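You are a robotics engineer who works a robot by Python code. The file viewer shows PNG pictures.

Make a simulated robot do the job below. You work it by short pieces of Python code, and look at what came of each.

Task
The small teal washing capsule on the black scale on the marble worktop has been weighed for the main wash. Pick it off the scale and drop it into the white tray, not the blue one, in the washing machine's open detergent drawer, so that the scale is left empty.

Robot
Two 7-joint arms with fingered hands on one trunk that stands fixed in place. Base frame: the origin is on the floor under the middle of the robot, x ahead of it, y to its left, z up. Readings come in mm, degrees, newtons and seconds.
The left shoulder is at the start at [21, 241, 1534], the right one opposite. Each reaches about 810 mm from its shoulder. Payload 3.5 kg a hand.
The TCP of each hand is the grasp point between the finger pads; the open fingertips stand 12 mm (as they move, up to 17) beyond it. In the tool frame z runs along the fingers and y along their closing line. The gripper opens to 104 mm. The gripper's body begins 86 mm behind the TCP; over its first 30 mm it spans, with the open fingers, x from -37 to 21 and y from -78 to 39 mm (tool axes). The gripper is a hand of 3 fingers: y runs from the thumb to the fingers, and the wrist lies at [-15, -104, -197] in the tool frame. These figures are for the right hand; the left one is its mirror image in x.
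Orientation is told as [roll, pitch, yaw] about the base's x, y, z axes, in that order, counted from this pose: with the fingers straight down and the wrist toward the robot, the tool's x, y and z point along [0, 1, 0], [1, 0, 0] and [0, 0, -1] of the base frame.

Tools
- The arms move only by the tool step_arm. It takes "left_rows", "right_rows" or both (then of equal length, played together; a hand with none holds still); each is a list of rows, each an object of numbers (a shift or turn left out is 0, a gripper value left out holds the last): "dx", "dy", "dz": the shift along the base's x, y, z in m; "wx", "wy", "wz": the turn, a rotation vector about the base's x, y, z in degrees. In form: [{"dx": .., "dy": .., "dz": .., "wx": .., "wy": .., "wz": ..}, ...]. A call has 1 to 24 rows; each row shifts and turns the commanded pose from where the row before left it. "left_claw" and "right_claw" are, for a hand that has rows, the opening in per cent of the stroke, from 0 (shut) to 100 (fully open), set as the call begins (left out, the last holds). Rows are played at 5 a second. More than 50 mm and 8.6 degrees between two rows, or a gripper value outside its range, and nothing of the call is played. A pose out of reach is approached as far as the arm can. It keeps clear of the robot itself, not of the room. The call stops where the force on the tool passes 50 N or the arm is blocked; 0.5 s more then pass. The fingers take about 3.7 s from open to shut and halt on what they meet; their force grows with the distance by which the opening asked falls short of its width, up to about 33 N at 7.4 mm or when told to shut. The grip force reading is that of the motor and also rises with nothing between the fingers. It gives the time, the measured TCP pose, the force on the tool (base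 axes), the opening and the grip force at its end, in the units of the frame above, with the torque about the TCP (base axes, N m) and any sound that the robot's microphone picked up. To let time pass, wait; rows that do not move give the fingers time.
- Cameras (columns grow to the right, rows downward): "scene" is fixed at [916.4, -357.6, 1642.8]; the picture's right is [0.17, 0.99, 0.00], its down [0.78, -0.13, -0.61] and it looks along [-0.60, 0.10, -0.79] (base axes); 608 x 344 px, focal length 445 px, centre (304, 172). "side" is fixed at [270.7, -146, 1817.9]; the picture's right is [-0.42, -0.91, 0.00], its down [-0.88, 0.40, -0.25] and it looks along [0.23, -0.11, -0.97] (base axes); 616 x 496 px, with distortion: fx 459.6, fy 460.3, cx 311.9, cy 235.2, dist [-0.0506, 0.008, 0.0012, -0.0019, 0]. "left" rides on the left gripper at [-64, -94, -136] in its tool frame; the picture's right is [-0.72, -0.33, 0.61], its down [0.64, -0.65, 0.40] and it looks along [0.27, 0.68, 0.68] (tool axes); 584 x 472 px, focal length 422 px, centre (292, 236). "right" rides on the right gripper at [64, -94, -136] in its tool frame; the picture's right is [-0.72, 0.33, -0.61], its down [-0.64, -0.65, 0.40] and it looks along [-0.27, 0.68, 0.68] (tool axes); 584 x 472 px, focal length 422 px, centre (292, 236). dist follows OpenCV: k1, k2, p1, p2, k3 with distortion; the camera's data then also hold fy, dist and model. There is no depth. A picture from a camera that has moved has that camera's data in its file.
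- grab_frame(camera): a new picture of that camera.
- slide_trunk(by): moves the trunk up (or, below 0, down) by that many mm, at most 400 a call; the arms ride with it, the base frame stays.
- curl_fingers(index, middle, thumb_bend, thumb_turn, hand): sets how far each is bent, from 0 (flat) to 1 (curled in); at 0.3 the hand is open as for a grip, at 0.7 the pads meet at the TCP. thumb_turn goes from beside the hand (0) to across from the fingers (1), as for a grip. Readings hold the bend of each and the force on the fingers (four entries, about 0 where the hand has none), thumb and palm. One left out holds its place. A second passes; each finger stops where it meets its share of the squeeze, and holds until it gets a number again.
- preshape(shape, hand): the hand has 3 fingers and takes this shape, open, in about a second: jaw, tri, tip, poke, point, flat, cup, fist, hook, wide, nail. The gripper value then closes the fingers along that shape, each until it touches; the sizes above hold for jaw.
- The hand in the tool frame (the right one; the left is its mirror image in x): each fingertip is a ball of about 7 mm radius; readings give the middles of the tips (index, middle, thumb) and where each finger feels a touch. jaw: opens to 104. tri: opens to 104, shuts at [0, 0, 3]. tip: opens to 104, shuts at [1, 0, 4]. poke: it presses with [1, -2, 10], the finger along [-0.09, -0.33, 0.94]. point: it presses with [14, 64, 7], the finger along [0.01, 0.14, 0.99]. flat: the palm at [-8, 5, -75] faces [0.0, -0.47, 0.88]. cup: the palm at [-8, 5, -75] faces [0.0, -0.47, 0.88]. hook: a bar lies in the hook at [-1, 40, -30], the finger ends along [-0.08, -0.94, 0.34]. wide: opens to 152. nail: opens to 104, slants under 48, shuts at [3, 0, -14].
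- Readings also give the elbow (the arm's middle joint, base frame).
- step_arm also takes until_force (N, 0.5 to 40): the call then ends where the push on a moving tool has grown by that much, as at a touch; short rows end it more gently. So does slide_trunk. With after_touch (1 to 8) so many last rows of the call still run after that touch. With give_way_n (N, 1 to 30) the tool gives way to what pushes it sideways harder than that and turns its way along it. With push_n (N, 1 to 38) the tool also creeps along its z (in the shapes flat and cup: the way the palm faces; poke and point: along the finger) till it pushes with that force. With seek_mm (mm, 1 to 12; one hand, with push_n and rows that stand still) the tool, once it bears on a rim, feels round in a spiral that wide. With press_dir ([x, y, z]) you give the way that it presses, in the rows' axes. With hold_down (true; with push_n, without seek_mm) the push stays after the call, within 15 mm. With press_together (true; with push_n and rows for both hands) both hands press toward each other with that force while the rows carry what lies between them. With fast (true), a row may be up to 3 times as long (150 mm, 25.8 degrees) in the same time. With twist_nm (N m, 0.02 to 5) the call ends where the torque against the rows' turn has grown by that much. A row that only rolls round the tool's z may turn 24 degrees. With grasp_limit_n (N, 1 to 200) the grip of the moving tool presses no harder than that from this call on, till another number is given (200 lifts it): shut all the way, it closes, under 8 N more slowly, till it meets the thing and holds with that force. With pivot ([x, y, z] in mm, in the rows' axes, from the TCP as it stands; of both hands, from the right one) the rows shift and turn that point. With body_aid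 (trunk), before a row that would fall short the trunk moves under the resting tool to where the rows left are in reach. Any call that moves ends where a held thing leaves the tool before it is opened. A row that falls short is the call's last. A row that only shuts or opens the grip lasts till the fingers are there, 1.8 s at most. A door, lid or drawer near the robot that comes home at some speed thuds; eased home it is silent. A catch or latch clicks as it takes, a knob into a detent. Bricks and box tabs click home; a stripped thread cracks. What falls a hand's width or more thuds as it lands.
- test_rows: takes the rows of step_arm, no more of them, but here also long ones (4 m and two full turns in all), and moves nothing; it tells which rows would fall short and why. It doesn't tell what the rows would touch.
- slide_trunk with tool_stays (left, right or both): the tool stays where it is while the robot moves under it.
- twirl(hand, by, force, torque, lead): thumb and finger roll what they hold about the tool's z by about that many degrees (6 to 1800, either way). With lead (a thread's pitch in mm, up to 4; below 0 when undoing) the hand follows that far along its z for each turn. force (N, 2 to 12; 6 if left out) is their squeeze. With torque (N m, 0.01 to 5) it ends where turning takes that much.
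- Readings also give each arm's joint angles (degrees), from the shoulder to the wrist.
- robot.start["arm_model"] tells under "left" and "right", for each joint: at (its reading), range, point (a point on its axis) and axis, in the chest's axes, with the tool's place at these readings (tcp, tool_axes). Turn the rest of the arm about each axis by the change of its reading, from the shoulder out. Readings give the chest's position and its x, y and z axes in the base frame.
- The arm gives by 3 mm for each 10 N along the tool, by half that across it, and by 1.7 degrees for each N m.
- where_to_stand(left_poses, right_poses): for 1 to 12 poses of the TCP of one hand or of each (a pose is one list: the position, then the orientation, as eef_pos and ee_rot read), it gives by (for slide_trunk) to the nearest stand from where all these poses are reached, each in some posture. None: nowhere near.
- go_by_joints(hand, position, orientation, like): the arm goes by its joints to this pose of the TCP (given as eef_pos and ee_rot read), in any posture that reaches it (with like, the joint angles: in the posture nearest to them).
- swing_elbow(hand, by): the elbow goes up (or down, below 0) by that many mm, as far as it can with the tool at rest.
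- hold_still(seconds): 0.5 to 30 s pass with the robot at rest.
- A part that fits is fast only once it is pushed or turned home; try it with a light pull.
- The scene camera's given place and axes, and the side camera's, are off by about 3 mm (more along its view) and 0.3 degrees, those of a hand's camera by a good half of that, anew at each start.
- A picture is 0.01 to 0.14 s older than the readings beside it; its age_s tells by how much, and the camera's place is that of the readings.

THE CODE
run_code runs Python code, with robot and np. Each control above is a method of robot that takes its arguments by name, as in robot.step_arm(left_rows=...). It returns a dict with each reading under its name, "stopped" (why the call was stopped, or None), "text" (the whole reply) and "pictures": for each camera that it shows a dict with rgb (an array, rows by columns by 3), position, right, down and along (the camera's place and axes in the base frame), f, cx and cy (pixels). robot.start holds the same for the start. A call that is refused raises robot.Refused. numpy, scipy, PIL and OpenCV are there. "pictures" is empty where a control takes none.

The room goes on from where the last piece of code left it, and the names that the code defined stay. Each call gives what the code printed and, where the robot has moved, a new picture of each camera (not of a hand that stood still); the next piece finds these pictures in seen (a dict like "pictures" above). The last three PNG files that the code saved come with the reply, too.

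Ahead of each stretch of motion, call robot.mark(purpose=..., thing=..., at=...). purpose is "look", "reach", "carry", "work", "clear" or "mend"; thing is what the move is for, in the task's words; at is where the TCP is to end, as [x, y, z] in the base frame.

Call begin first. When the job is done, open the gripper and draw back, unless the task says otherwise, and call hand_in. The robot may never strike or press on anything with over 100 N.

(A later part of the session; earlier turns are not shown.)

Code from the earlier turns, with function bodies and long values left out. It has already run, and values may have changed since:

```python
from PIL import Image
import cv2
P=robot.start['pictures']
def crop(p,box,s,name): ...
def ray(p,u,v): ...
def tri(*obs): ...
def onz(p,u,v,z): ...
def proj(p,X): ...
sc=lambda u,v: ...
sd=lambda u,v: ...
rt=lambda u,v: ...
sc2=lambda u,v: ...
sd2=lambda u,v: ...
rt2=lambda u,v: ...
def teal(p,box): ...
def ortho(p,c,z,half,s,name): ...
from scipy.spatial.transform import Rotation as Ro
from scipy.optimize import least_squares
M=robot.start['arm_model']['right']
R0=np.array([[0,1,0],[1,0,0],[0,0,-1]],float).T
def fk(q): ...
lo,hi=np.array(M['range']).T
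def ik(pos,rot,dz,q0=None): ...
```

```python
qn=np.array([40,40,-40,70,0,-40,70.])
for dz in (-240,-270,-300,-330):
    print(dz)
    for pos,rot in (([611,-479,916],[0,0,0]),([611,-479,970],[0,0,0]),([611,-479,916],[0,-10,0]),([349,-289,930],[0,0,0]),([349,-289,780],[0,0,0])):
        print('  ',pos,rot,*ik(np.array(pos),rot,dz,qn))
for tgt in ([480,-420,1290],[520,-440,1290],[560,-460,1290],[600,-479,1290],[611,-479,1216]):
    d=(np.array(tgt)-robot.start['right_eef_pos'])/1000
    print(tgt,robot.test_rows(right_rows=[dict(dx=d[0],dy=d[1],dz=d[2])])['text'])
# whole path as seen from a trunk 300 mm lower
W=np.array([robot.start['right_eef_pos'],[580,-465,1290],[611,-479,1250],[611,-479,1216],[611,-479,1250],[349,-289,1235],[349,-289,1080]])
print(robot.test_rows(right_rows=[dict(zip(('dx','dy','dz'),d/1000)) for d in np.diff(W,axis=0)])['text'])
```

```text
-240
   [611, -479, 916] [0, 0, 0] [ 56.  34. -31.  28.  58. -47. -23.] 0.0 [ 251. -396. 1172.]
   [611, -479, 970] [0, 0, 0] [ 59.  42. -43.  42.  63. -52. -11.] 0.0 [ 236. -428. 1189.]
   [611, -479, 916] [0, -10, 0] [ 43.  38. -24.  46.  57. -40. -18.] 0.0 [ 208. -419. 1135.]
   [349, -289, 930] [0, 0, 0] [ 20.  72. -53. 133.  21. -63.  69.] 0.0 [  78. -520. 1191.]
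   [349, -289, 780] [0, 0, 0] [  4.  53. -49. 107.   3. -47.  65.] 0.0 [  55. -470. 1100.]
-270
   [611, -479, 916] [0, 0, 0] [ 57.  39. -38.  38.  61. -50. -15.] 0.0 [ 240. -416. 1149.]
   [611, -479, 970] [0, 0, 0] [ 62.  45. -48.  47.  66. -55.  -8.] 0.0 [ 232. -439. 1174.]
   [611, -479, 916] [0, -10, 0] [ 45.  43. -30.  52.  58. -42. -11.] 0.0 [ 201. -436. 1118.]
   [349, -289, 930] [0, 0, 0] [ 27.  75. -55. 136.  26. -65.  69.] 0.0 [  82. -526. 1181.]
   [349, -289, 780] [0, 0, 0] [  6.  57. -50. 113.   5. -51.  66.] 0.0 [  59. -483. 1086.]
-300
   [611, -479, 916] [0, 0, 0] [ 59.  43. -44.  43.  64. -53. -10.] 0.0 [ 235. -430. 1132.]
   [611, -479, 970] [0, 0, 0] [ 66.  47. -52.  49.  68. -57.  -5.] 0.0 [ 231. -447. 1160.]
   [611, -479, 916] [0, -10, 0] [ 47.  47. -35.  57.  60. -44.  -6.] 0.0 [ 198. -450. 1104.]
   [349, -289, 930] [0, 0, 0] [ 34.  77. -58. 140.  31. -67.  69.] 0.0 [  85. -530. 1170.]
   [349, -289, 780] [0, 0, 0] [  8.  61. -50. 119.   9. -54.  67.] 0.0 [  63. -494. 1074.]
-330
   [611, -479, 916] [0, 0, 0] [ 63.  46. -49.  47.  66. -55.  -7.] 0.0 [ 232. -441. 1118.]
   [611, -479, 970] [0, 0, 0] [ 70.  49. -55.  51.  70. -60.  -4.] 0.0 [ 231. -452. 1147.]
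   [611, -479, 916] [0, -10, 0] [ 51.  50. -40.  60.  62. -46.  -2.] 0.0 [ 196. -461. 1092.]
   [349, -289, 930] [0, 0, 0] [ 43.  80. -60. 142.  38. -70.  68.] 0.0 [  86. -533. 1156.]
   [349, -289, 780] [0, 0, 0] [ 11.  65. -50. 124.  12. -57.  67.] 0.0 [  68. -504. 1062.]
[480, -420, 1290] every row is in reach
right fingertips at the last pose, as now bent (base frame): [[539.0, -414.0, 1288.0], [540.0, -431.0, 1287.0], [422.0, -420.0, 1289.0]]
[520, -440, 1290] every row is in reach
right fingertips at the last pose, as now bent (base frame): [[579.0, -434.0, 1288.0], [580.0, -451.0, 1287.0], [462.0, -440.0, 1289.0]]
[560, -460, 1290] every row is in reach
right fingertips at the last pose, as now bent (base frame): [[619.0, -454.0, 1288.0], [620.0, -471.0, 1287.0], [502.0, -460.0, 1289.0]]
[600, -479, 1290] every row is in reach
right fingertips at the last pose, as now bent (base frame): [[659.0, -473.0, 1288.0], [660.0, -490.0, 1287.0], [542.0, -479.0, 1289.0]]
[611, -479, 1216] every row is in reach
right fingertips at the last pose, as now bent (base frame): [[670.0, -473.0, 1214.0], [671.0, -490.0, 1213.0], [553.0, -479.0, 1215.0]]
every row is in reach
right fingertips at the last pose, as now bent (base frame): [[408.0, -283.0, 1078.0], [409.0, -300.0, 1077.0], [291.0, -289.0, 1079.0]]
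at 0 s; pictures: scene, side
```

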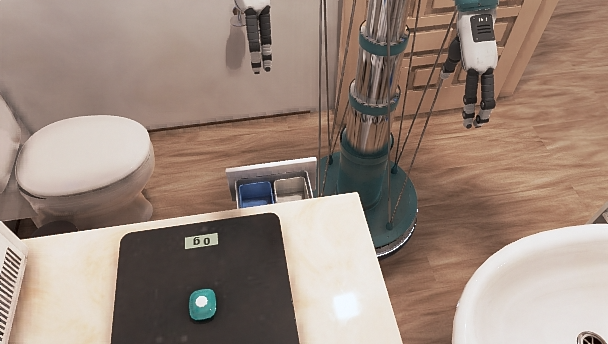

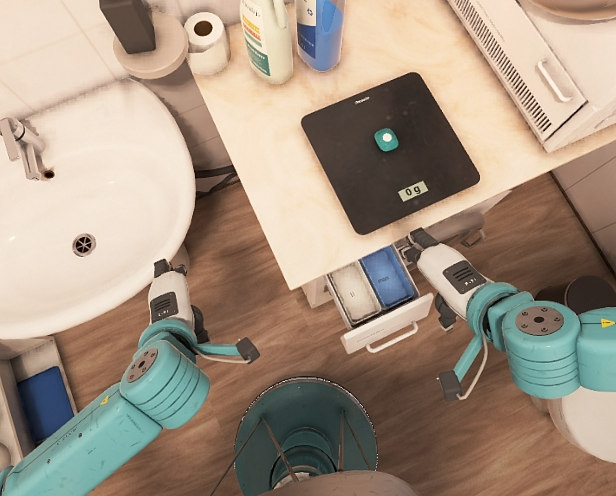

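```python
from scipy.interpolate import splprep,splev
def path(W,n):
    "Bezier through control points W, eased, as rows"
    from math import comb
    W=np.array(W,float);k=len(W)-1;t=np.linspace(0,1,400)
    C=sum(comb(k,i)*((1-t)**(k-i)*t**i)[:,None]*W[i] for i in range(k+1))
    s=np.r_[0,np.cumsum(np.linalg.norm(np.diff(C,axis=0),axis=1))]
    u=np.linspace(0,1,n+1);e=(3*u**2-2*u**3)*.8+.2*u
    Q=np.stack([np.interp(e*s[-1],s,C[:,j]) for j in range(3)],1)
    return [dict(zip(('dx','dy','dz'),map(float,d/1000))) for d in np.diff(Q,axis=0)],Q
p0=np.array(robot.start['right_eef_pos'])
rows,Q=path([p0,[611,-479,1245]],12)
t=robot.test_rows(right_rows=rows+[dict(dz=-.045)]);print(t['text'])
if 'every row' in t['text']:
    robot.mark(purpose='reach',thing='teal washing capsule',at=[611,-479,965])
    r=robot.step_arm(right_rows=rows,right_claw=72);print(r['text'])
    if r['stopped'] is None and abs(r['right_eef_pos'][2]-1245)<8:
        r=robot.slide_trunk(by=-280);print(r['text'])
```

```text
every row is in reach
right fingertips at the last pose, as now bent (base frame): [[669.0, -472.0, 1198.0], [671.0, -489.0, 1197.0], [553.0, -478.0, 1199.0]]
t: 3.4
left_eef_pos: [409.8, -12.2, 1129.1]
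left_ee_rot: [0.0, -0.1, 0.0]
left_ft_force: [-0.7, 0.5, 0.1]
left_ft_torque: [-0.01, 0.01, -0.01]
left_gripper_width: 103.6
left_finger_force: 0.1
left_shape: jaw
left_bend: [0.3, 0.3, 0.3, 0.97]
left_finger forces: [0.0, 0.0, 0.0, 0.0, 0.1, 0.0]
left_fingertips: [[-6.7, 57.2, 2.5], [10.8, 58.6, 4.4], [0.0, -59.5, 2.5]]
left_joint angles: [39.8, 10.3, -73.7, 97.8, 5.4, -88.6, 73.7]
left_elbow: [223.7, 264.1, 1307.9]
right_eef_pos: [611.8, -478.7, 1245.0]
right_ee_rot: [-0.1, 0.1, 0.1]
right_ft_force: [-0.2, 1.1, 0.7]
right_ft_torque: [0.0, 0.03, 0.0]
right_gripper_width: 74.2
right_finger_force: 0.1
right_shape: jaw
right_bend: [0.42, 0.41, 0.42, 0.99]
right_finger forces: [0.0, 0.0, 0.1, 0.1, 0.0, 0.0]
right_fingertips: [[6.0, 43.7, 4.3], [-10.9, 44.3, 3.4], [-0.5, -45.1, 3.1]]
right_joint angles: [58.1, 40.6, -30.5, 46.4, 54.0, -60.6, -11.4]
right_elbow: [235.5, -427.5, 1426.2]
right joints allow a turn about the tool's z of: [80.0, -20.0]
trunk travel left (down, up): [-628.0, 126.0]
chest position: [1.7, -0.2, 1534.5]
chest axes: [[1.0, 0.0, -0.0034], [0.0, 1.0, 0.0], [0.0034, 0.0, 1.0]]
t: 7.3
left_eef_pos: [410.1, -13.7, 849.9]
left_ee_rot: [-0.1, -0.2, 0.0]
left_ft_force: [0.6, 0.5, 0.0]
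left_ft_torque: [-0.03, 0.02, -0.02]
left_gripper_width: 103.6
left_finger_force: 0.1
left_shape: jaw
left_bend: [0.3, 0.3, 0.3, 0.97]
left_finger forces: [0.1, 0.0, 0.0, 0.1, 0.1, 0.0]
left_fingertips: [[-6.7, 57.2, 2.5], [10.8, 58.6, 4.4], [0.0, -59.5, 2.5]]
left_joint angles: [19.4, -0.6, -50.4, 104.0, -17.8, -89.4, 48.1]
left_elbow: [144.2, 212.8, 965.3]
right_eef_pos: [610.7, -477.6, 966.9]
right_ee_rot: [-0.2, 0.0, 0.0]
right_ft_force: [0.9, -0.6, 0.2]
right_ft_torque: [-0.05, 0.0, -0.01]
right_gripper_width: 74.2
right_finger_force: 0.2
right_shape: jaw
right_bend: [0.42, 0.41, 0.42, 0.99]
right_finger forces: [0.0, 0.0, 0.0, 0.1, 0.0, 0.0]
right_fingertips: [[6.0, 43.7, 4.3], [-10.9, 44.3, 3.4], [-0.5, -45.1, 3.1]]
right_joint angles: [51.2, 41.4, -14.6, 62.1, 45.9, -68.8, -8.8]
right_elbow: [237.7, -433.4, 1109.3]
trunk travel left (down, up): [-348.0, 406.0]
chest position: [32.3, -0.3, 1253.4]
chest axes: [[0.9958, 0.0, -0.0921], [0.0, 1.0, 0.0], [0.0921, 0.0, 0.9958]]
at 7 s; pictures: scene, right, left, side
```

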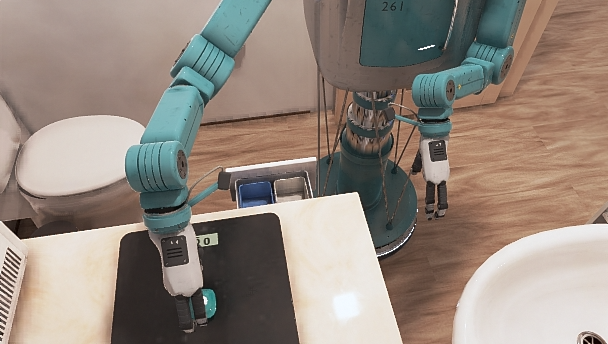

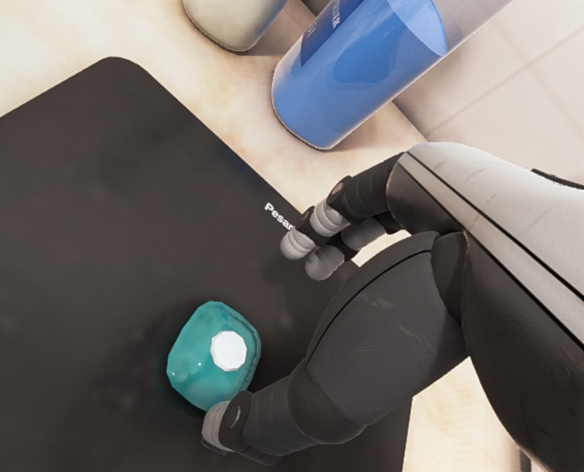

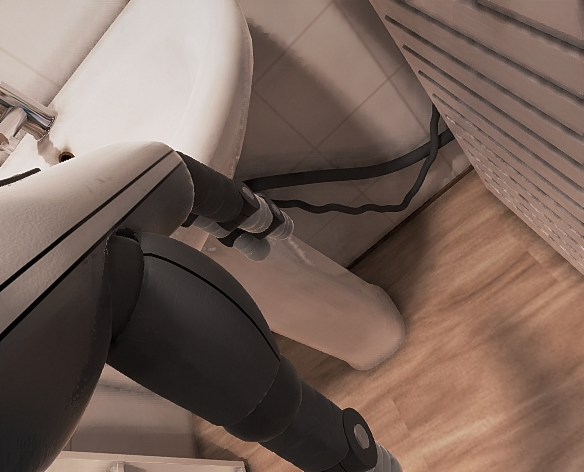

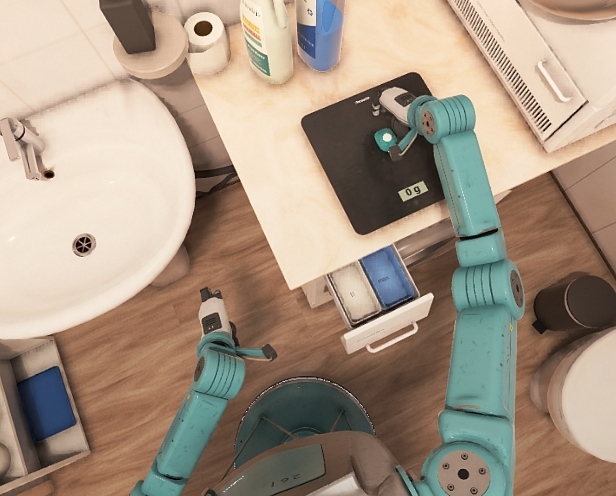

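```python
H=seen['right']
g=np.asarray(H['rgb']).astype(int)[325:378,205:255].min(-1)>190
vv,uu=np.nonzero(g);u,v=uu.mean()+205,vv.mean()+325;print(u,v)
print(tri((H,u,v),(P['scene'],169.5+378/12,269.5+377/12),(P['side'],351.5+423/12,104.5+390/12)))
print('corner',tri((H,112,56),rt2(420,57),sd2(57,303)))
ortho(H,(611,-479),915,40,8,'a.png');crop(H,(150,285,280,425),6,'b.png')
W=np.array([r['right_eef_pos'],[611,-479,918],[611,-479,950],[349,-289,940],[349,-289,780]])
print(robot.test_rows(right_rows=[dict(zip(('dx','dy','dz'),d/1000)) for d in np.diff(W,axis=0)])['text'])
```

```text
228.025 350.1314814814815
(array([ 610.4, -480.4,  925.5]), [3.3, 1.8, 1.8])
corner (array([ 734.9, -334.9,  902.4]), [2.3, 2.4, 1.7])
every row is in reach
right fingertips at the last pose, as now bent (base frame): [[394.0, -284.0, 775.0], [394.0, -301.0, 775.0], [305.0, -290.0, 776.0]]
at 7 s; pictures: scene, side, a.png, b.png
```

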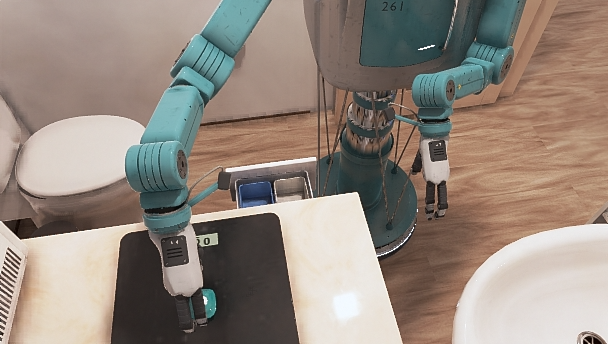

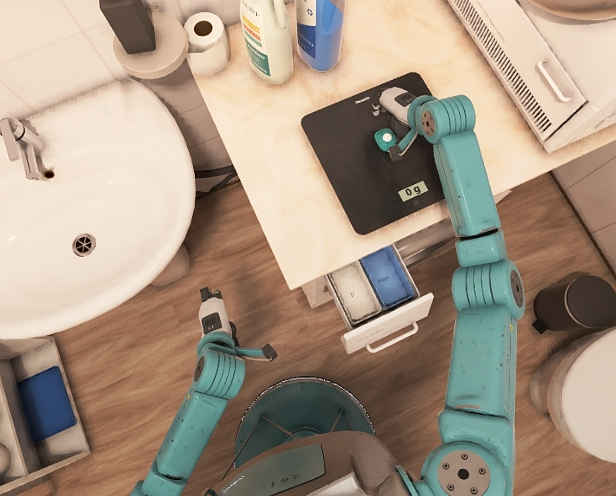

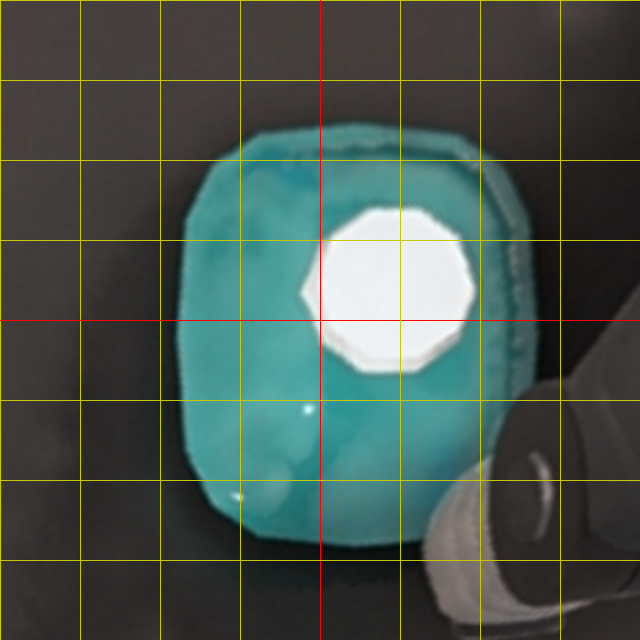

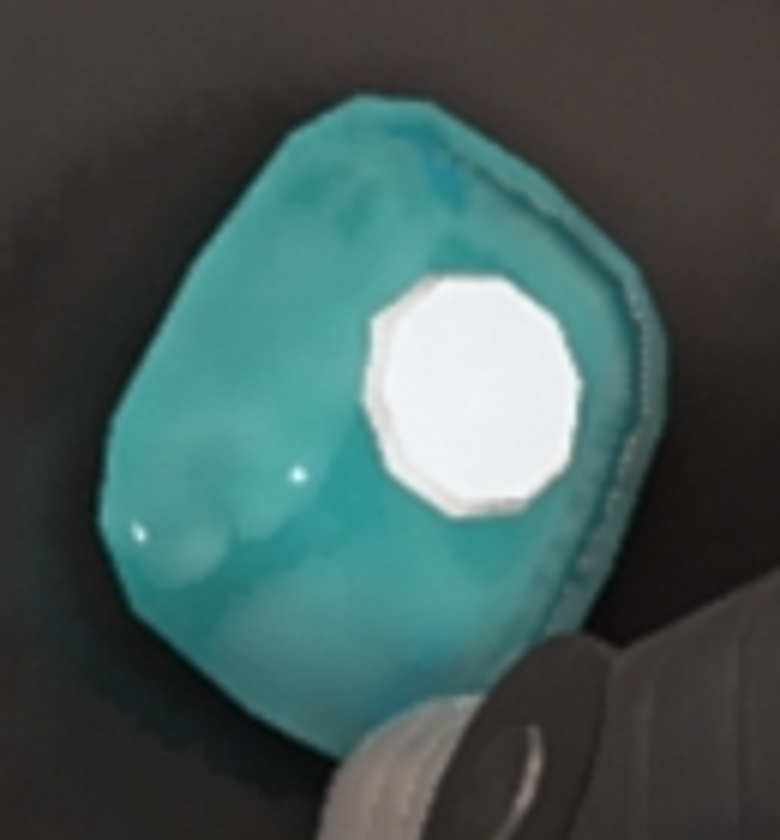

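```python
def show(r):
    print('stopped',r['stopped'])
    print('\n'.join(l for l in r['text'].split('\n') if not l.startswith(('left_','chest','trunk'))))
robot.mark(purpose='reach',thing='teal washing capsule',at=[610.5,-480,917])
rows,Q=path([r['right_eef_pos'],[610.5,-480,917]],8)
r=robot.step_arm(right_rows=rows,until_force=3.5);show(r)
```

```text
stopped stopped in row 8 (right hand): the force on the tool changed by as much as was asked; the commanded pose now lies on the row's line, as far along as the tool got
t: 10.2
right_eef_pos: [611.4, -480.0, 921.8]
right_ee_rot: [-0.1, -0.4, 0.0]
right_ft_force: [0.2, 0.5, 1.9]
right_ft_torque: [-0.04, -0.03, -0.02]
right_gripper_width: 74.2
right_finger_force: 0.1
right_shape: jaw
right_bend: [0.42, 0.41, 0.42, 0.99]
right_finger forces: [0.1, 0.8, 0.0, 0.1, 0.0, 0.0]
right_fingertips: [[6.0, 43.7, 4.3], [-10.8, 45.0, 4.1], [0.1, -45.9, 3.4]]
right_touch: [-, [-7.9, 44.5, 12.3], -]
right_joint angles: [48.4, 39.4, -14.4, 57.1, 46.0, -62.0, -12.0]
right_elbow: [235.0, -424.6, 1095.8]
right joints allow a turn about the tool's z of: [90.0, -30.0]
stopped in row 8 (right hand): the force on the tool changed by as much as was asked; the commanded pose now lies on the row's line, as far along as the tool got
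at 10 s; pictures: scene, right, side
```

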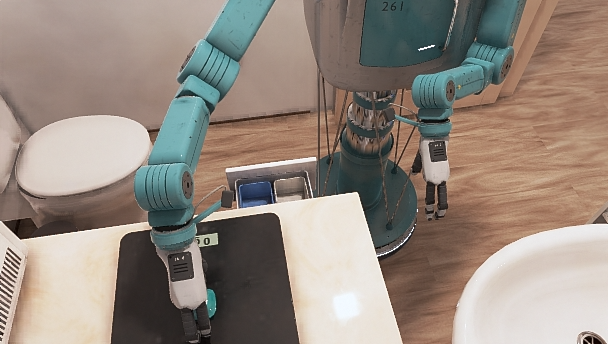

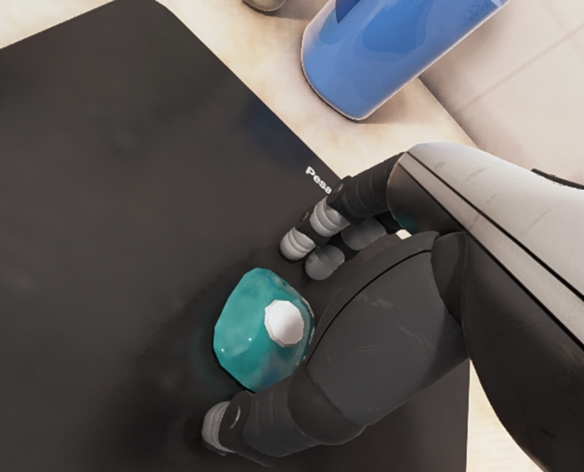

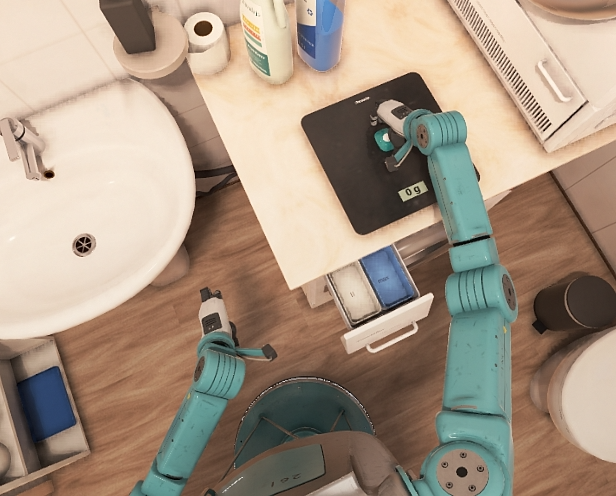

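```python
H2=seen['right']
print(tri((H,228.6,350),(H2,285,322)), onz(H2,285,322,931),onz(H,228.6,350,931))
robot.mark(purpose='reach',thing='teal washing capsule',at=[611,-480,923])
r=robot.step_arm(right_rows=[dict(dz=.0015,dx=-.0005)]+[dict(dz=0)]*7,right_claw=0,grasp_limit_n=6);show(r)
```

```text
(array([ 609.8, -482.8,  925.4]), [1.1, 1.1]) [ 606.3 -478.9  931. ] [ 606.3 -481.6  931. ]
stopped None
t: 12.2
right_eef_pos: [610.6, -479.5, 921.0]
right_ee_rot: [-0.1, 0.1, 0.1]
right_ft_force: [-0.4, -0.6, -0.3]
right_mean force: [-0.02, 0.04, 0.0]
right_ft_torque: [0.02, 0.01, 0.01]
right_gripper_width: 39.8
right_finger_force: 5.6
right_shape: jaw
right_bend: [0.56, 0.55, 0.54, 1.0]
right_finger forces: [3.7, 1.2, 0.0, 0.0, 4.9, 0.1]
right_fingertips: [[5.9, 25.5, 3.6], [-11.2, 26.0, 4.0], [-0.6, -29.9, 3.2]]
right_touch: [[6.0, 20.0, 3.9], [-10.3, 21.3, 4.2], [0.3, -24.3, 3.0]]
right_joint angles: [48.6, 39.4, -14.5, 57.1, 46.0, -62.7, -11.8]
right_elbow: [234.7, -429.1, 1095.6]
right joints allow a turn about the tool's z of: [90.0, -30.0]
at 12 s; pictures: scene, right, side
```

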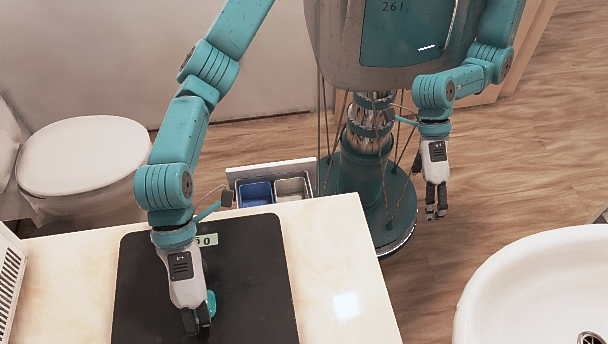

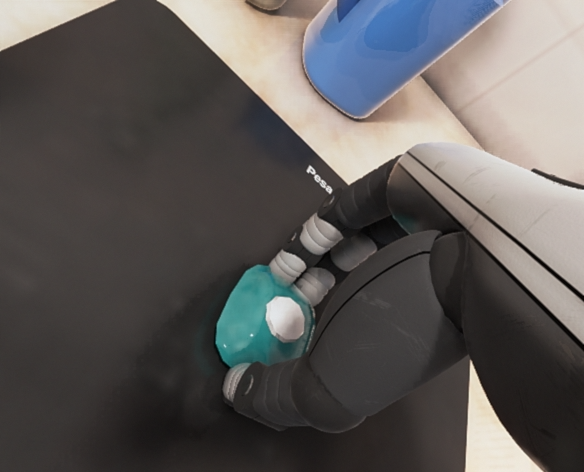

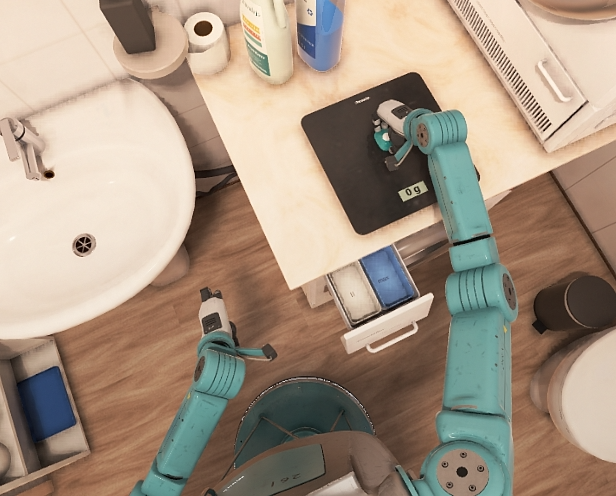

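```python
p0=np.array(r['right_eef_pos'])
rows,Q=path([p0,p0+[0,0,50],p0+[0,0,65],[480,-290,945],[349,-288,950],[349,-288,940],[349,-288,885]],18)
print(Q.round(0))
t=robot.test_rows(right_rows=rows);print(t['text'])
if 'every row' in t['text']:
    robot.mark(purpose='carry',thing='teal washing capsule',at=[349,-288,885])
    r=robot.step_arm(right_rows=rows);show(r)
```

```text
[[ 611. -480.  921.]
 [ 611. -479.  928.]
 [ 610. -478.  940.]
 [ 604. -470.  954.]
 [ 591. -456.  961.]
 [ 575. -438.  963.]
 [ 556. -419.  963.]
 [ 535. -400.  962.]
 [ 513. -380.  960.]
 [ 489. -361.  958.]
 [ 464. -343.  954.]
 [ 440. -327.  951.]
 [ 415. -313.  946.]
 [ 392. -302.  941.]
 [ 371. -294.  933.]
 [ 355. -289.  920.]
 [ 350. -288.  905.]
 [ 349. -288.  892.]
 [ 349. -288.  885.]]
every row is in reach
right fingertips at the last pose, as now bent (base frame): [[374.0, -283.0, 882.0], [376.0, -300.0, 882.0], [321.0, -289.0, 883.0]]
stopped None
t: 16.2
right_eef_pos: [349.1, -288.3, 885.1]
right_ee_rot: [-0.1, 0.1, 0.1]
right_ft_force: [-0.1, -0.5, -0.3]
right_ft_torque: [-0.01, 0.0, -0.02]
right_gripper_width: 39.2
right_finger_force: 6.2
right_shape: jaw
right_bend: [0.56, 0.56, 0.55, 1.0]
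right_finger forces: [3.8, 2.0, 0.0, 0.1, 5.9, 0.1]
right_fingertips: [[5.9, 25.5, 3.6], [-11.2, 26.0, 4.0], [-0.6, -29.3, 3.0]]
right_touch: [[6.2, 19.9, 3.1], [-10.7, 19.6, 3.5], [0.3, -23.8, 3.4]]
right_joint angles: [-13.4, 44.1, -5.7, 137.9, 18.8, -74.0, 35.9]
right_elbow: [9.0, -446.7, 1032.2]
right joints allow a turn about the tool's z of: [80.0, -240.0]
at 16 s; pictures: scene, right, side
```

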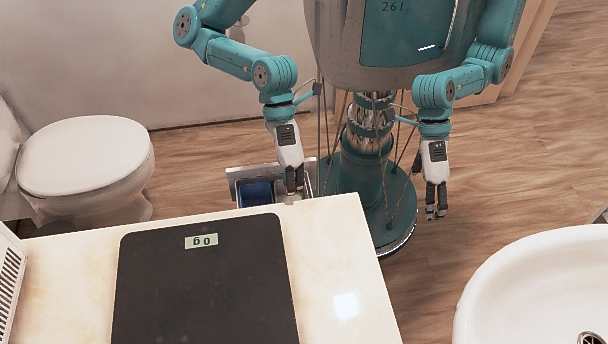

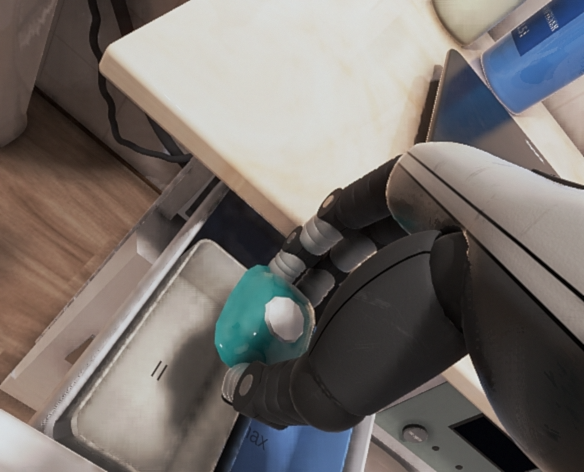

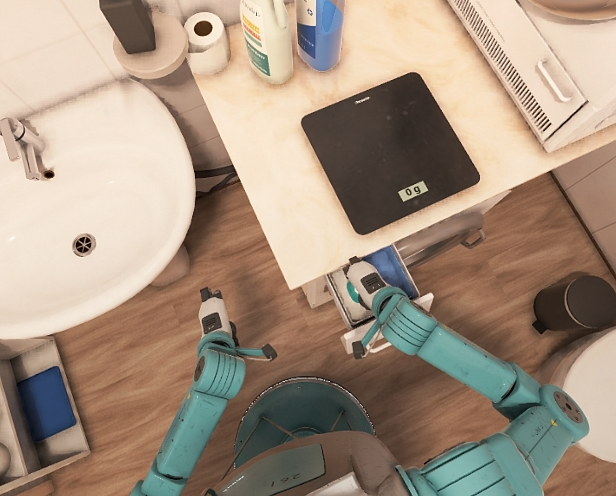

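```python
H3=seen['right']
print('II',tri((H3,159,371),sd(332,452),rt(240,415)))
print('far left',tri((H3,203,239),rt(332,132)))
print('worktop corner',tri((H3,106,49),(P['scene'],358,192),(P['side'],290,289)))
print('left rim',onz(H3,125,335,804),'right rim',onz(H3,228,440,804),'front',onz(H3,40,432,845))
im=np.asarray(H3['rgb']).astype(np.uint8);im=cv2.resize(im,None,fx=2,fy=2,interpolation=cv2.INTER_CUBIC)
def line(a,b,c): cv2.line(im,tuple(int(x*2) for x in proj(H3,a)),tuple(int(x*2) for x in proj(H3,b)),c,1)
C=[[291,-252,804],[424,-252,804],[424,-327,804],[291,-327,804]]
for i in range(4): line(C[i],C[(i+1)%4],(255,0,0))
line([407,-160,880],[407,-450,880],(0,200,0));line([283,-221,845],[283,-300,845],(0,0,255))
Image.fromarray(im).save('a.png')
crop(seen['side'],(305,230,445,375),6,'b.png');crop(seen['scene'],(220,80,340,215),7,'c.png')
```

```text
II (array([ 356.2, -291. ,  747.4]), [2.1, 2.6, 0.9])
far left (array([ 420.2, -257.6,  800.2]), [0.8, 0.8])
worktop corner (array([ 409.1, -159.5,  877.1]), [3.6, 4.3, 0.7])
left rim [ 339.5 -254.1  804. ] right rim [ 325.4 -330.7  804. ] front [ 280.4 -245.   845. ]
at 16 s; pictures: a.png, b.png, c.png
```

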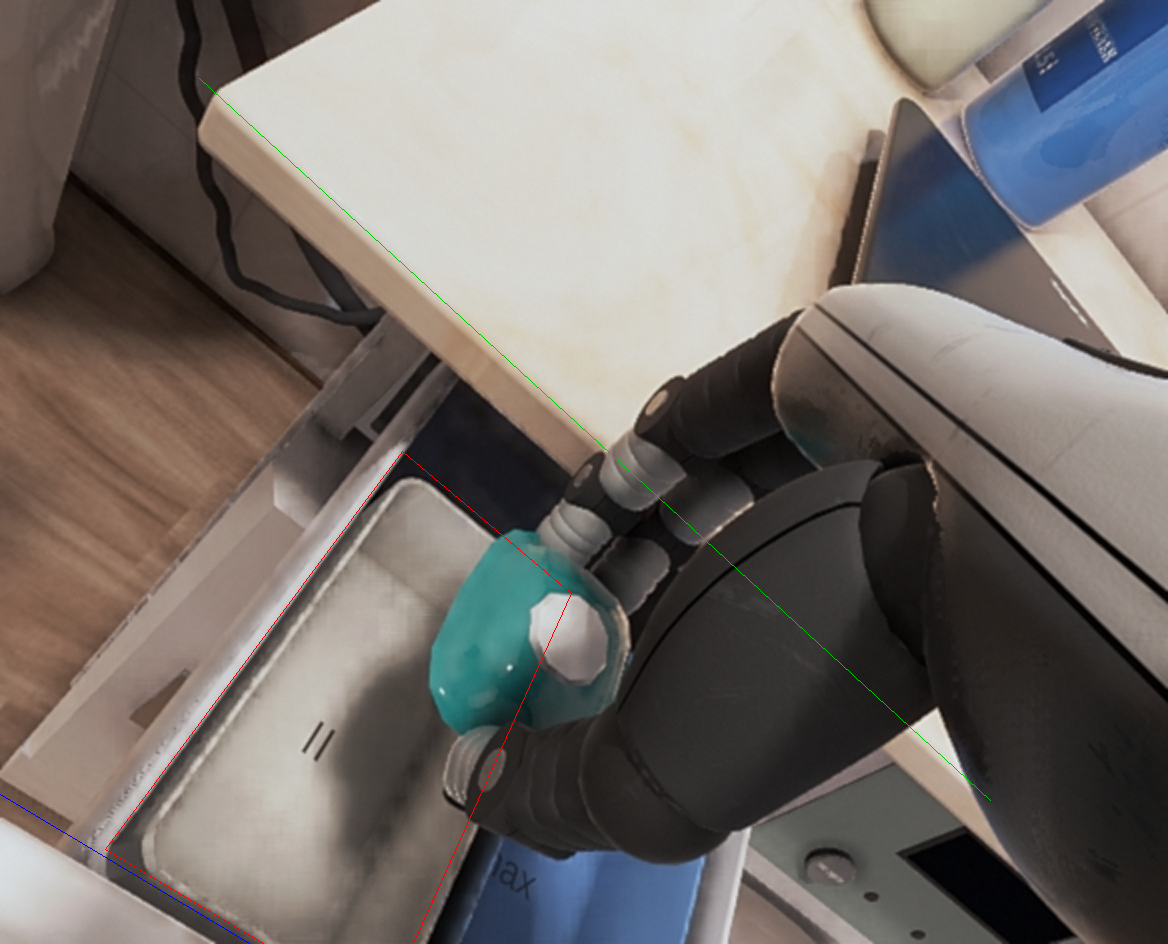

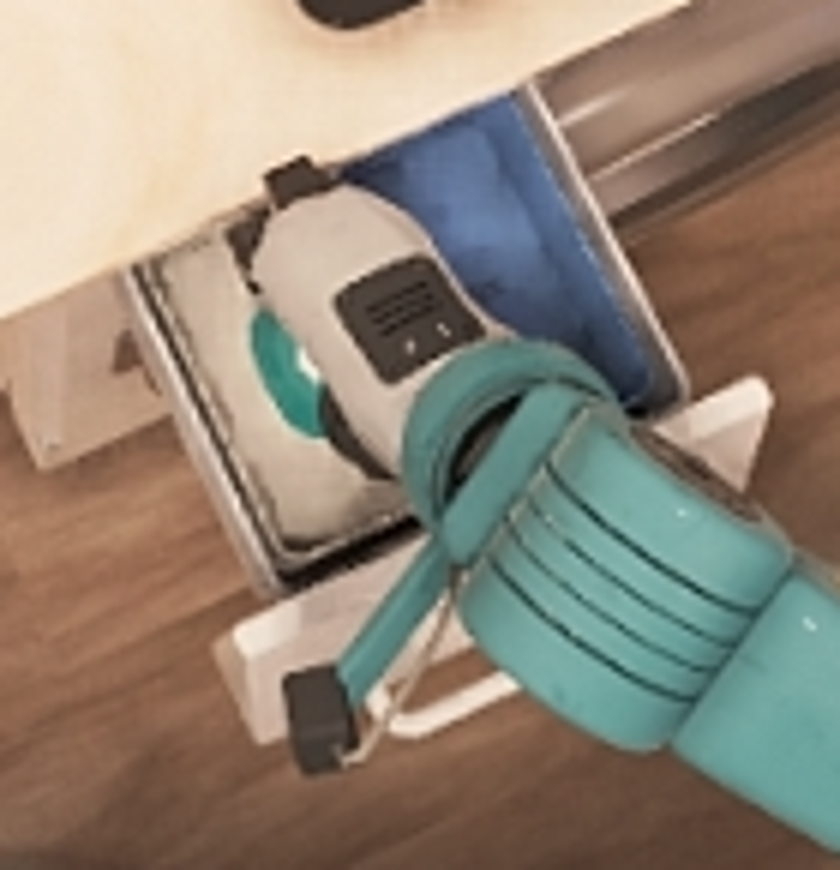

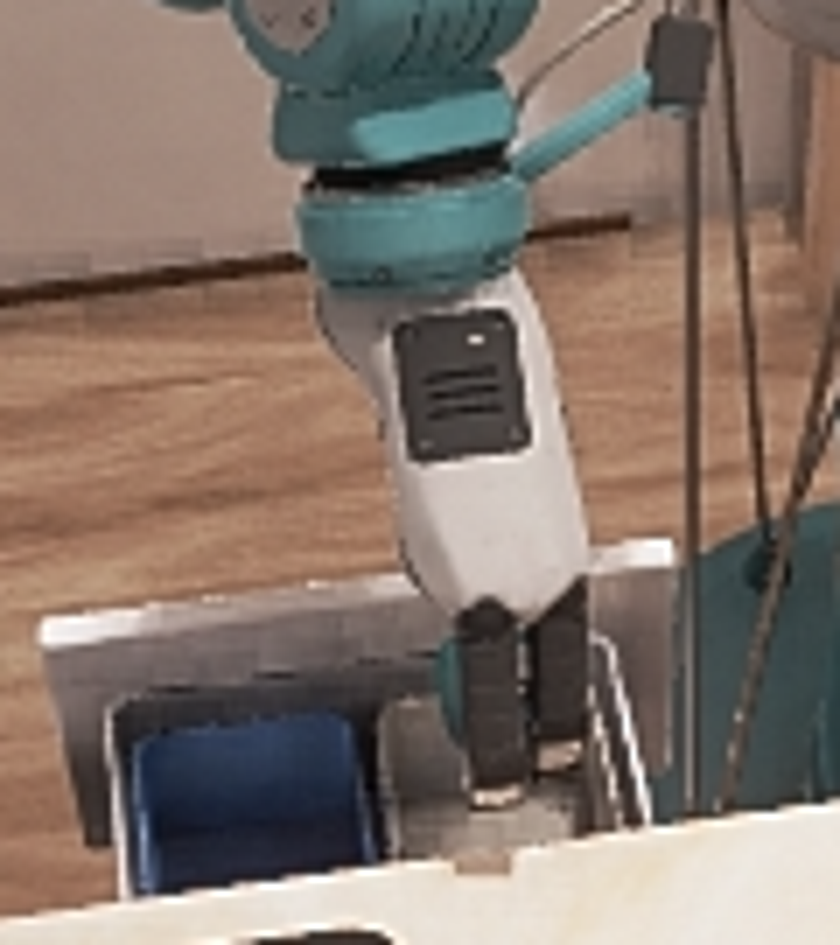

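```python
tcp=np.array(r['right_eef_pos'])
def ony(p,u,v,y):
    o,d=ray(p,u,v);return (o+d*(y-o[1])/d[1]-tcp).round(0)
for uv in ((272,262),(295,228),(316,214),(333,189),(370,170),(402,154)):
    print('index',uv,ony(H3,*uv,tcp[1]+14),ony(H3,*uv,tcp[1]+22))
for uv in ((223,395),(240,413),(280,428),(330,431),(370,416),(410,396),(465,357),(480,410),(520,468)):
    print('thumb',uv,ony(H3,*uv,tcp[1]),ony(H3,*uv,tcp[1]-10))
S=seen['side']
for z in (905,920,935): print('knuckle',onz(S,304.5+290/6,229.5+162/6,z)-tcp)
print('edge',onz(S,304.5+200/6,229.5+232/6,880),onz(S,304.5+400/6,229.5+140/6,880))
for z in (915,935,955): print('thumb side',onz(S,304.5+380/6,229.5+478/6,z)-tcp)
```

```text
index (272, 262) [17. 14.  5.] [-1. 22. 26.]
index (295, 228) [36. 14. 11.] [15. 22. 31.]
index (316, 214) [36. 14. 25.] [14. 22. 43.]
index (333, 189) [50. 14. 30.] [26. 22. 47.]
index (370, 170) [43. 14. 54.] [20. 22. 67.]
index (402, 154) [38. 14. 70.] [16. 22. 81.]
thumb (223, 395) [-33.   0. -14.] [-24. -10. -37.]
thumb (240, 413) [-43.   0.   6.] [-35. -10. -14.]
thumb (280, 428) [-51.   0.  33.] [-44. -10.  17.]
thumb (330, 431) [-54.   0.  55.] [-47. -10.  42.]
thumb (370, 416) [-51.   0.  67.] [-45. -10.  56.]
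thumb (410, 396) [-48.   0.  77.] [-41. -10.  68.]
thumb (465, 357) [-42.   0.  90.] [-33. -10.  83.]
thumb (480, 410) [-54.   0.  94.] [-47. -10.  87.]
thumb (520, 468) [-64.   0. 100.] [-59. -10.  95.]
knuckle [ 62.6 -14.2  19.9]
knuckle [ 60.2 -11.6  34.9]
knuckle [57.9 -9.  49.9]
edge [ 406.4 -267.7  880. ] [ 406.5 -345.   880. ]
thumb side [-45.6   6.8  29.9]
thumb side [-46.3   9.8  49.9]
thumb side [-47.   12.8  69.9]
at 16 s; pictures: none, as the robot has not moved
```

```python
rows,Q=path([tcp,[334,-290,872],[338,-290,850],[338,-290,830],[338,-290,808],[346,-290,790]],10)
print(Q.round(0))
robot.mark(purpose='carry',thing='teal washing capsule',at=[346,-290,790])
r=robot.step_arm(right_rows=rows,until_force=3.5);show(r)
```

```text
[[ 349. -288.  885.]
 [ 346. -289.  882.]
 [ 342. -289.  875.]
 [ 339. -290.  865.]
 [ 338. -290.  852.]
 [ 338. -290.  839.]
 [ 339. -290.  825.]
 [ 340. -290.  812.]
 [ 342. -290.  802.]
 [ 344. -290.  794.]
 [ 346. -290.  790.]]
stopped None
t: 20.6
right_eef_pos: [346.3, -290.9, 791.0]
right_ee_rot: [-0.1, 0.1, 0.1]
right_ft_force: [-0.3, 0.1, 0.0]
right_ft_torque: [0.0, -0.01, -0.03]
right_gripper_width: 38.1
right_finger_force: 6.4
right_shape: jaw
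right_bend: [0.56, 0.55, 0.54, 1.0]
right_finger forces: [4.1, 1.9, 0.2, 0.1, 6.0, 0.1]
right_fingertips: [[5.1, 24.9, 5.1], [-11.2, 26.0, 4.0], [0.3, -29.5, 2.9]]
right_touch: [[5.2, 20.4, 4.0], [-11.3, 19.6, 3.6], [-0.6, -24.3, 3.3]]
right_joint angles: [-16.6, 37.9, -11.4, 122.3, 9.8, -57.1, 33.2]
right_elbow: [-12.5, -418.8, 1016.8]
right joints allow a turn about the tool's z of: [70.0, -260.0]
at 21 s; pictures: scene, right, side
```

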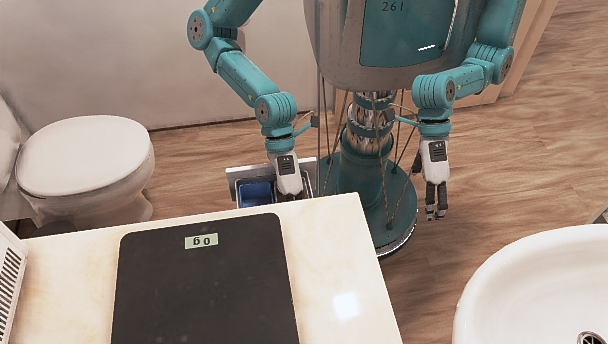

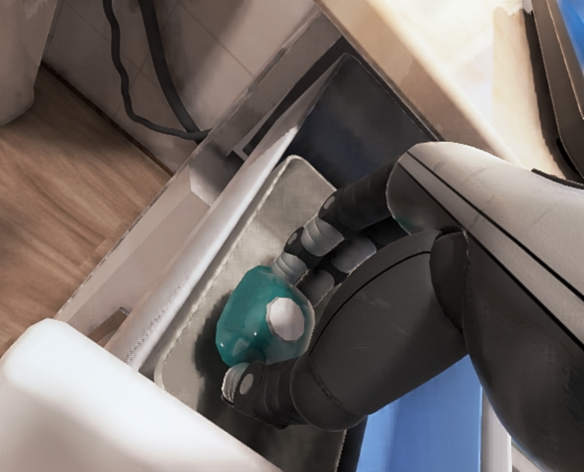

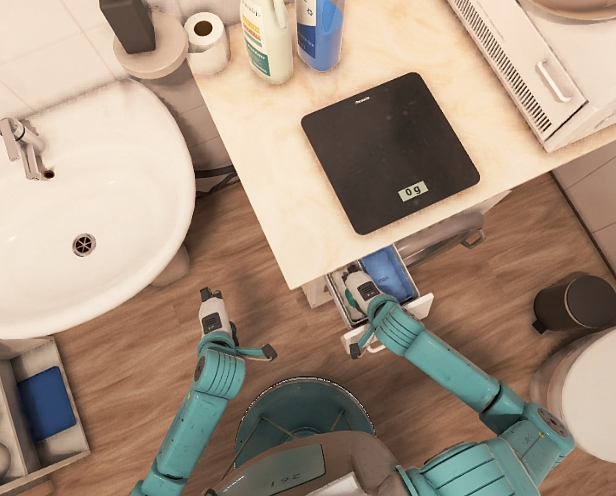

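```python
robot.mark(purpose='clear',thing='teal washing capsule',at=[346,-290,790])
r=robot.step_arm(right_rows=[dict(dz=0)]*2,right_claw=50);show(r)
```

```text
stopped None
t: 21.9
right_eef_pos: [346.1, -290.8, 791.2]
right_ee_rot: [-0.1, 0.1, 0.1]
right_ft_force: [-0.3, 0.6, -0.6]
right_mean force: [0.12, 0.08, -0.08]
right_ft_torque: [0.01, 0.0, 0.0]
right_gripper_width: 51.2
right_finger_force: 0.1
right_shape: jaw
right_bend: [0.5, 0.5, 0.5, 1.0]
right_finger forces: [0.0, 0.0, 0.0, 0.0, 0.1, 0.1]
right_fingertips: [[5.7, 33.2, 4.1], [-10.8, 32.5, 3.8], [0.1, -35.5, 3.1]]
right_joint angles: [-16.6, 37.9, -11.3, 122.3, 9.8, -57.1, 33.2]
right_elbow: [-12.5, -418.8, 1016.8]
right joints allow a turn about the tool's z of: [70.0, -260.0]
at 22 s; pictures: scene, right, side
```

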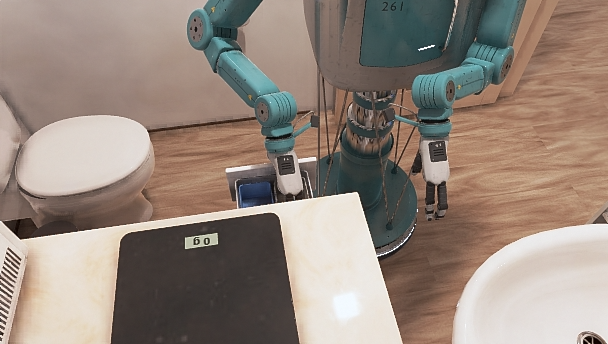

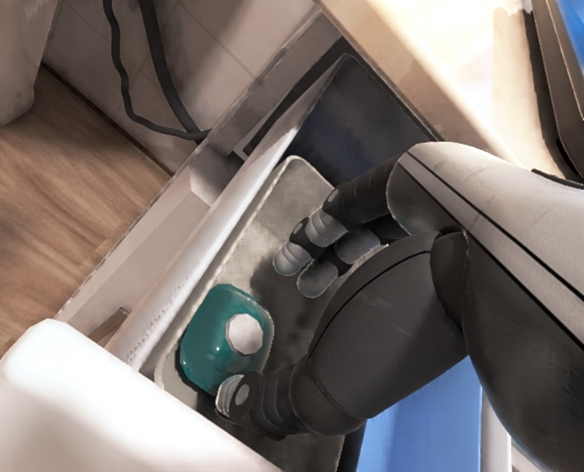

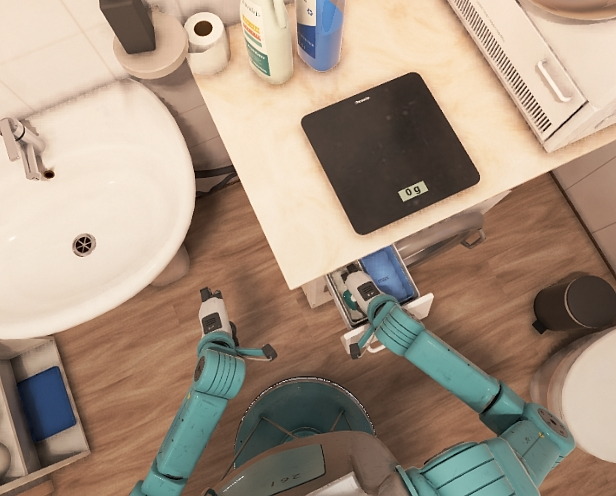

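```python
rows,Q=path([[346,-290,790],[337,-290,805],[337,-290,825],[338,-290,850],[337,-290,895]],8)
rows2,Q2=path([Q[-1],[337,-295,935],[345,-400,950]],6)
t=robot.test_rows(right_rows=rows+rows2);print(t['text'])
if 'every row' in t['text']:
    robot.mark(purpose='clear',thing='white tray',at=[345,-400,950])
    r=robot.step_arm(right_rows=rows,until_force=4)
    if r['stopped'] is None:
        r=robot.step_arm(right_rows=rows2,right_claw=100)
    show(r)
    crop(robot.grab_frame(camera='side')['pictures']['side'],(290,60,500,375),3,'a.png')
```

```text
every row is in reach
right fingertips at the last pose, as now bent (base frame): [[378.0, -394.0, 947.0], [379.0, -411.0, 947.0], [311.0, -401.0, 948.0]]
stopped None
t: 28.3
right_eef_pos: [346.0, -400.5, 951.1]
right_ee_rot: [-0.1, 0.0, 0.2]
right_ft_force: [0.5, 0.0, -0.6]
right_ft_torque: [-0.01, 0.01, 0.02]
right_gripper_width: 98.2
right_finger_force: 0.0
right_shape: jaw
right_bend: [0.3, 0.3, 0.34, 0.97]
right_finger forces: [0.1, 0.0, 0.1, 0.0, 0.1, 0.0]
right_fingertips: [[6.0, 58.6, 3.8], [-11.4, 59.0, 4.7], [0.5, -58.7, 1.6]]
right_joint angles: [-30.4, 53.6, 30.3, 134.8, 48.0, -68.0, 22.5]
right_elbow: [-22.9, -492.9, 1100.3]
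right joints allow a turn about the tool's z of: [60.0, -210.0]
at 28 s; pictures: scene, right, side, a.png
```

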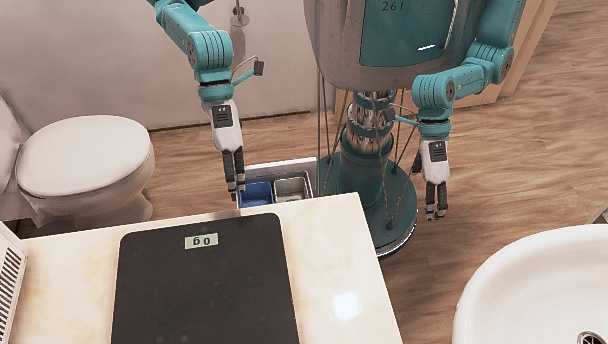

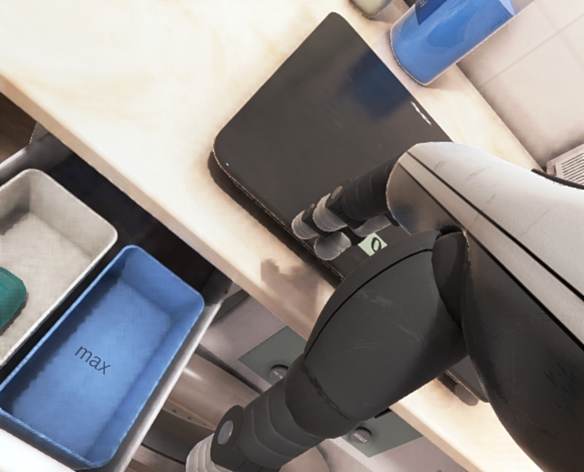

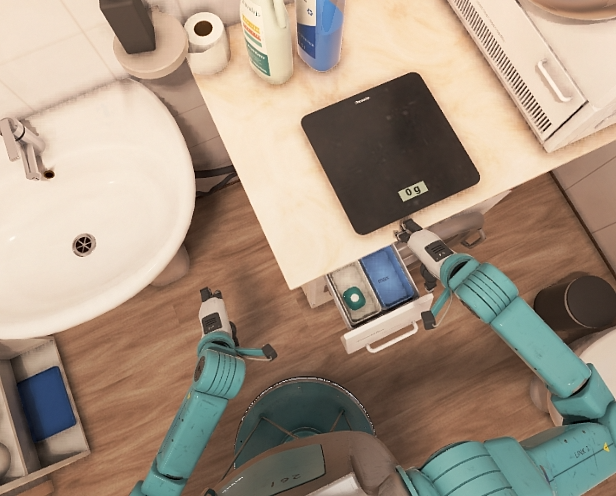

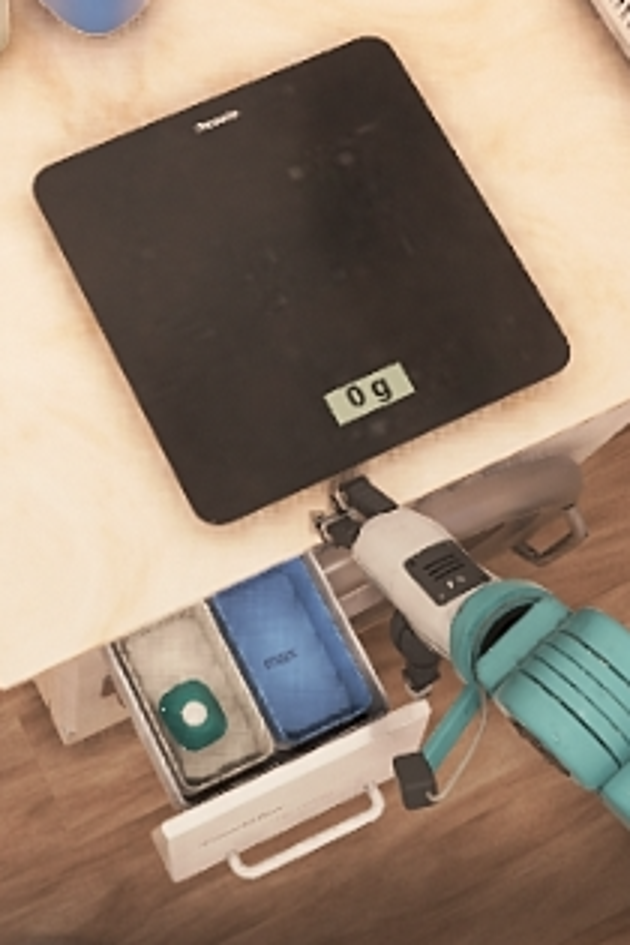

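Request:
hand_in()

```text
Handed in.
```

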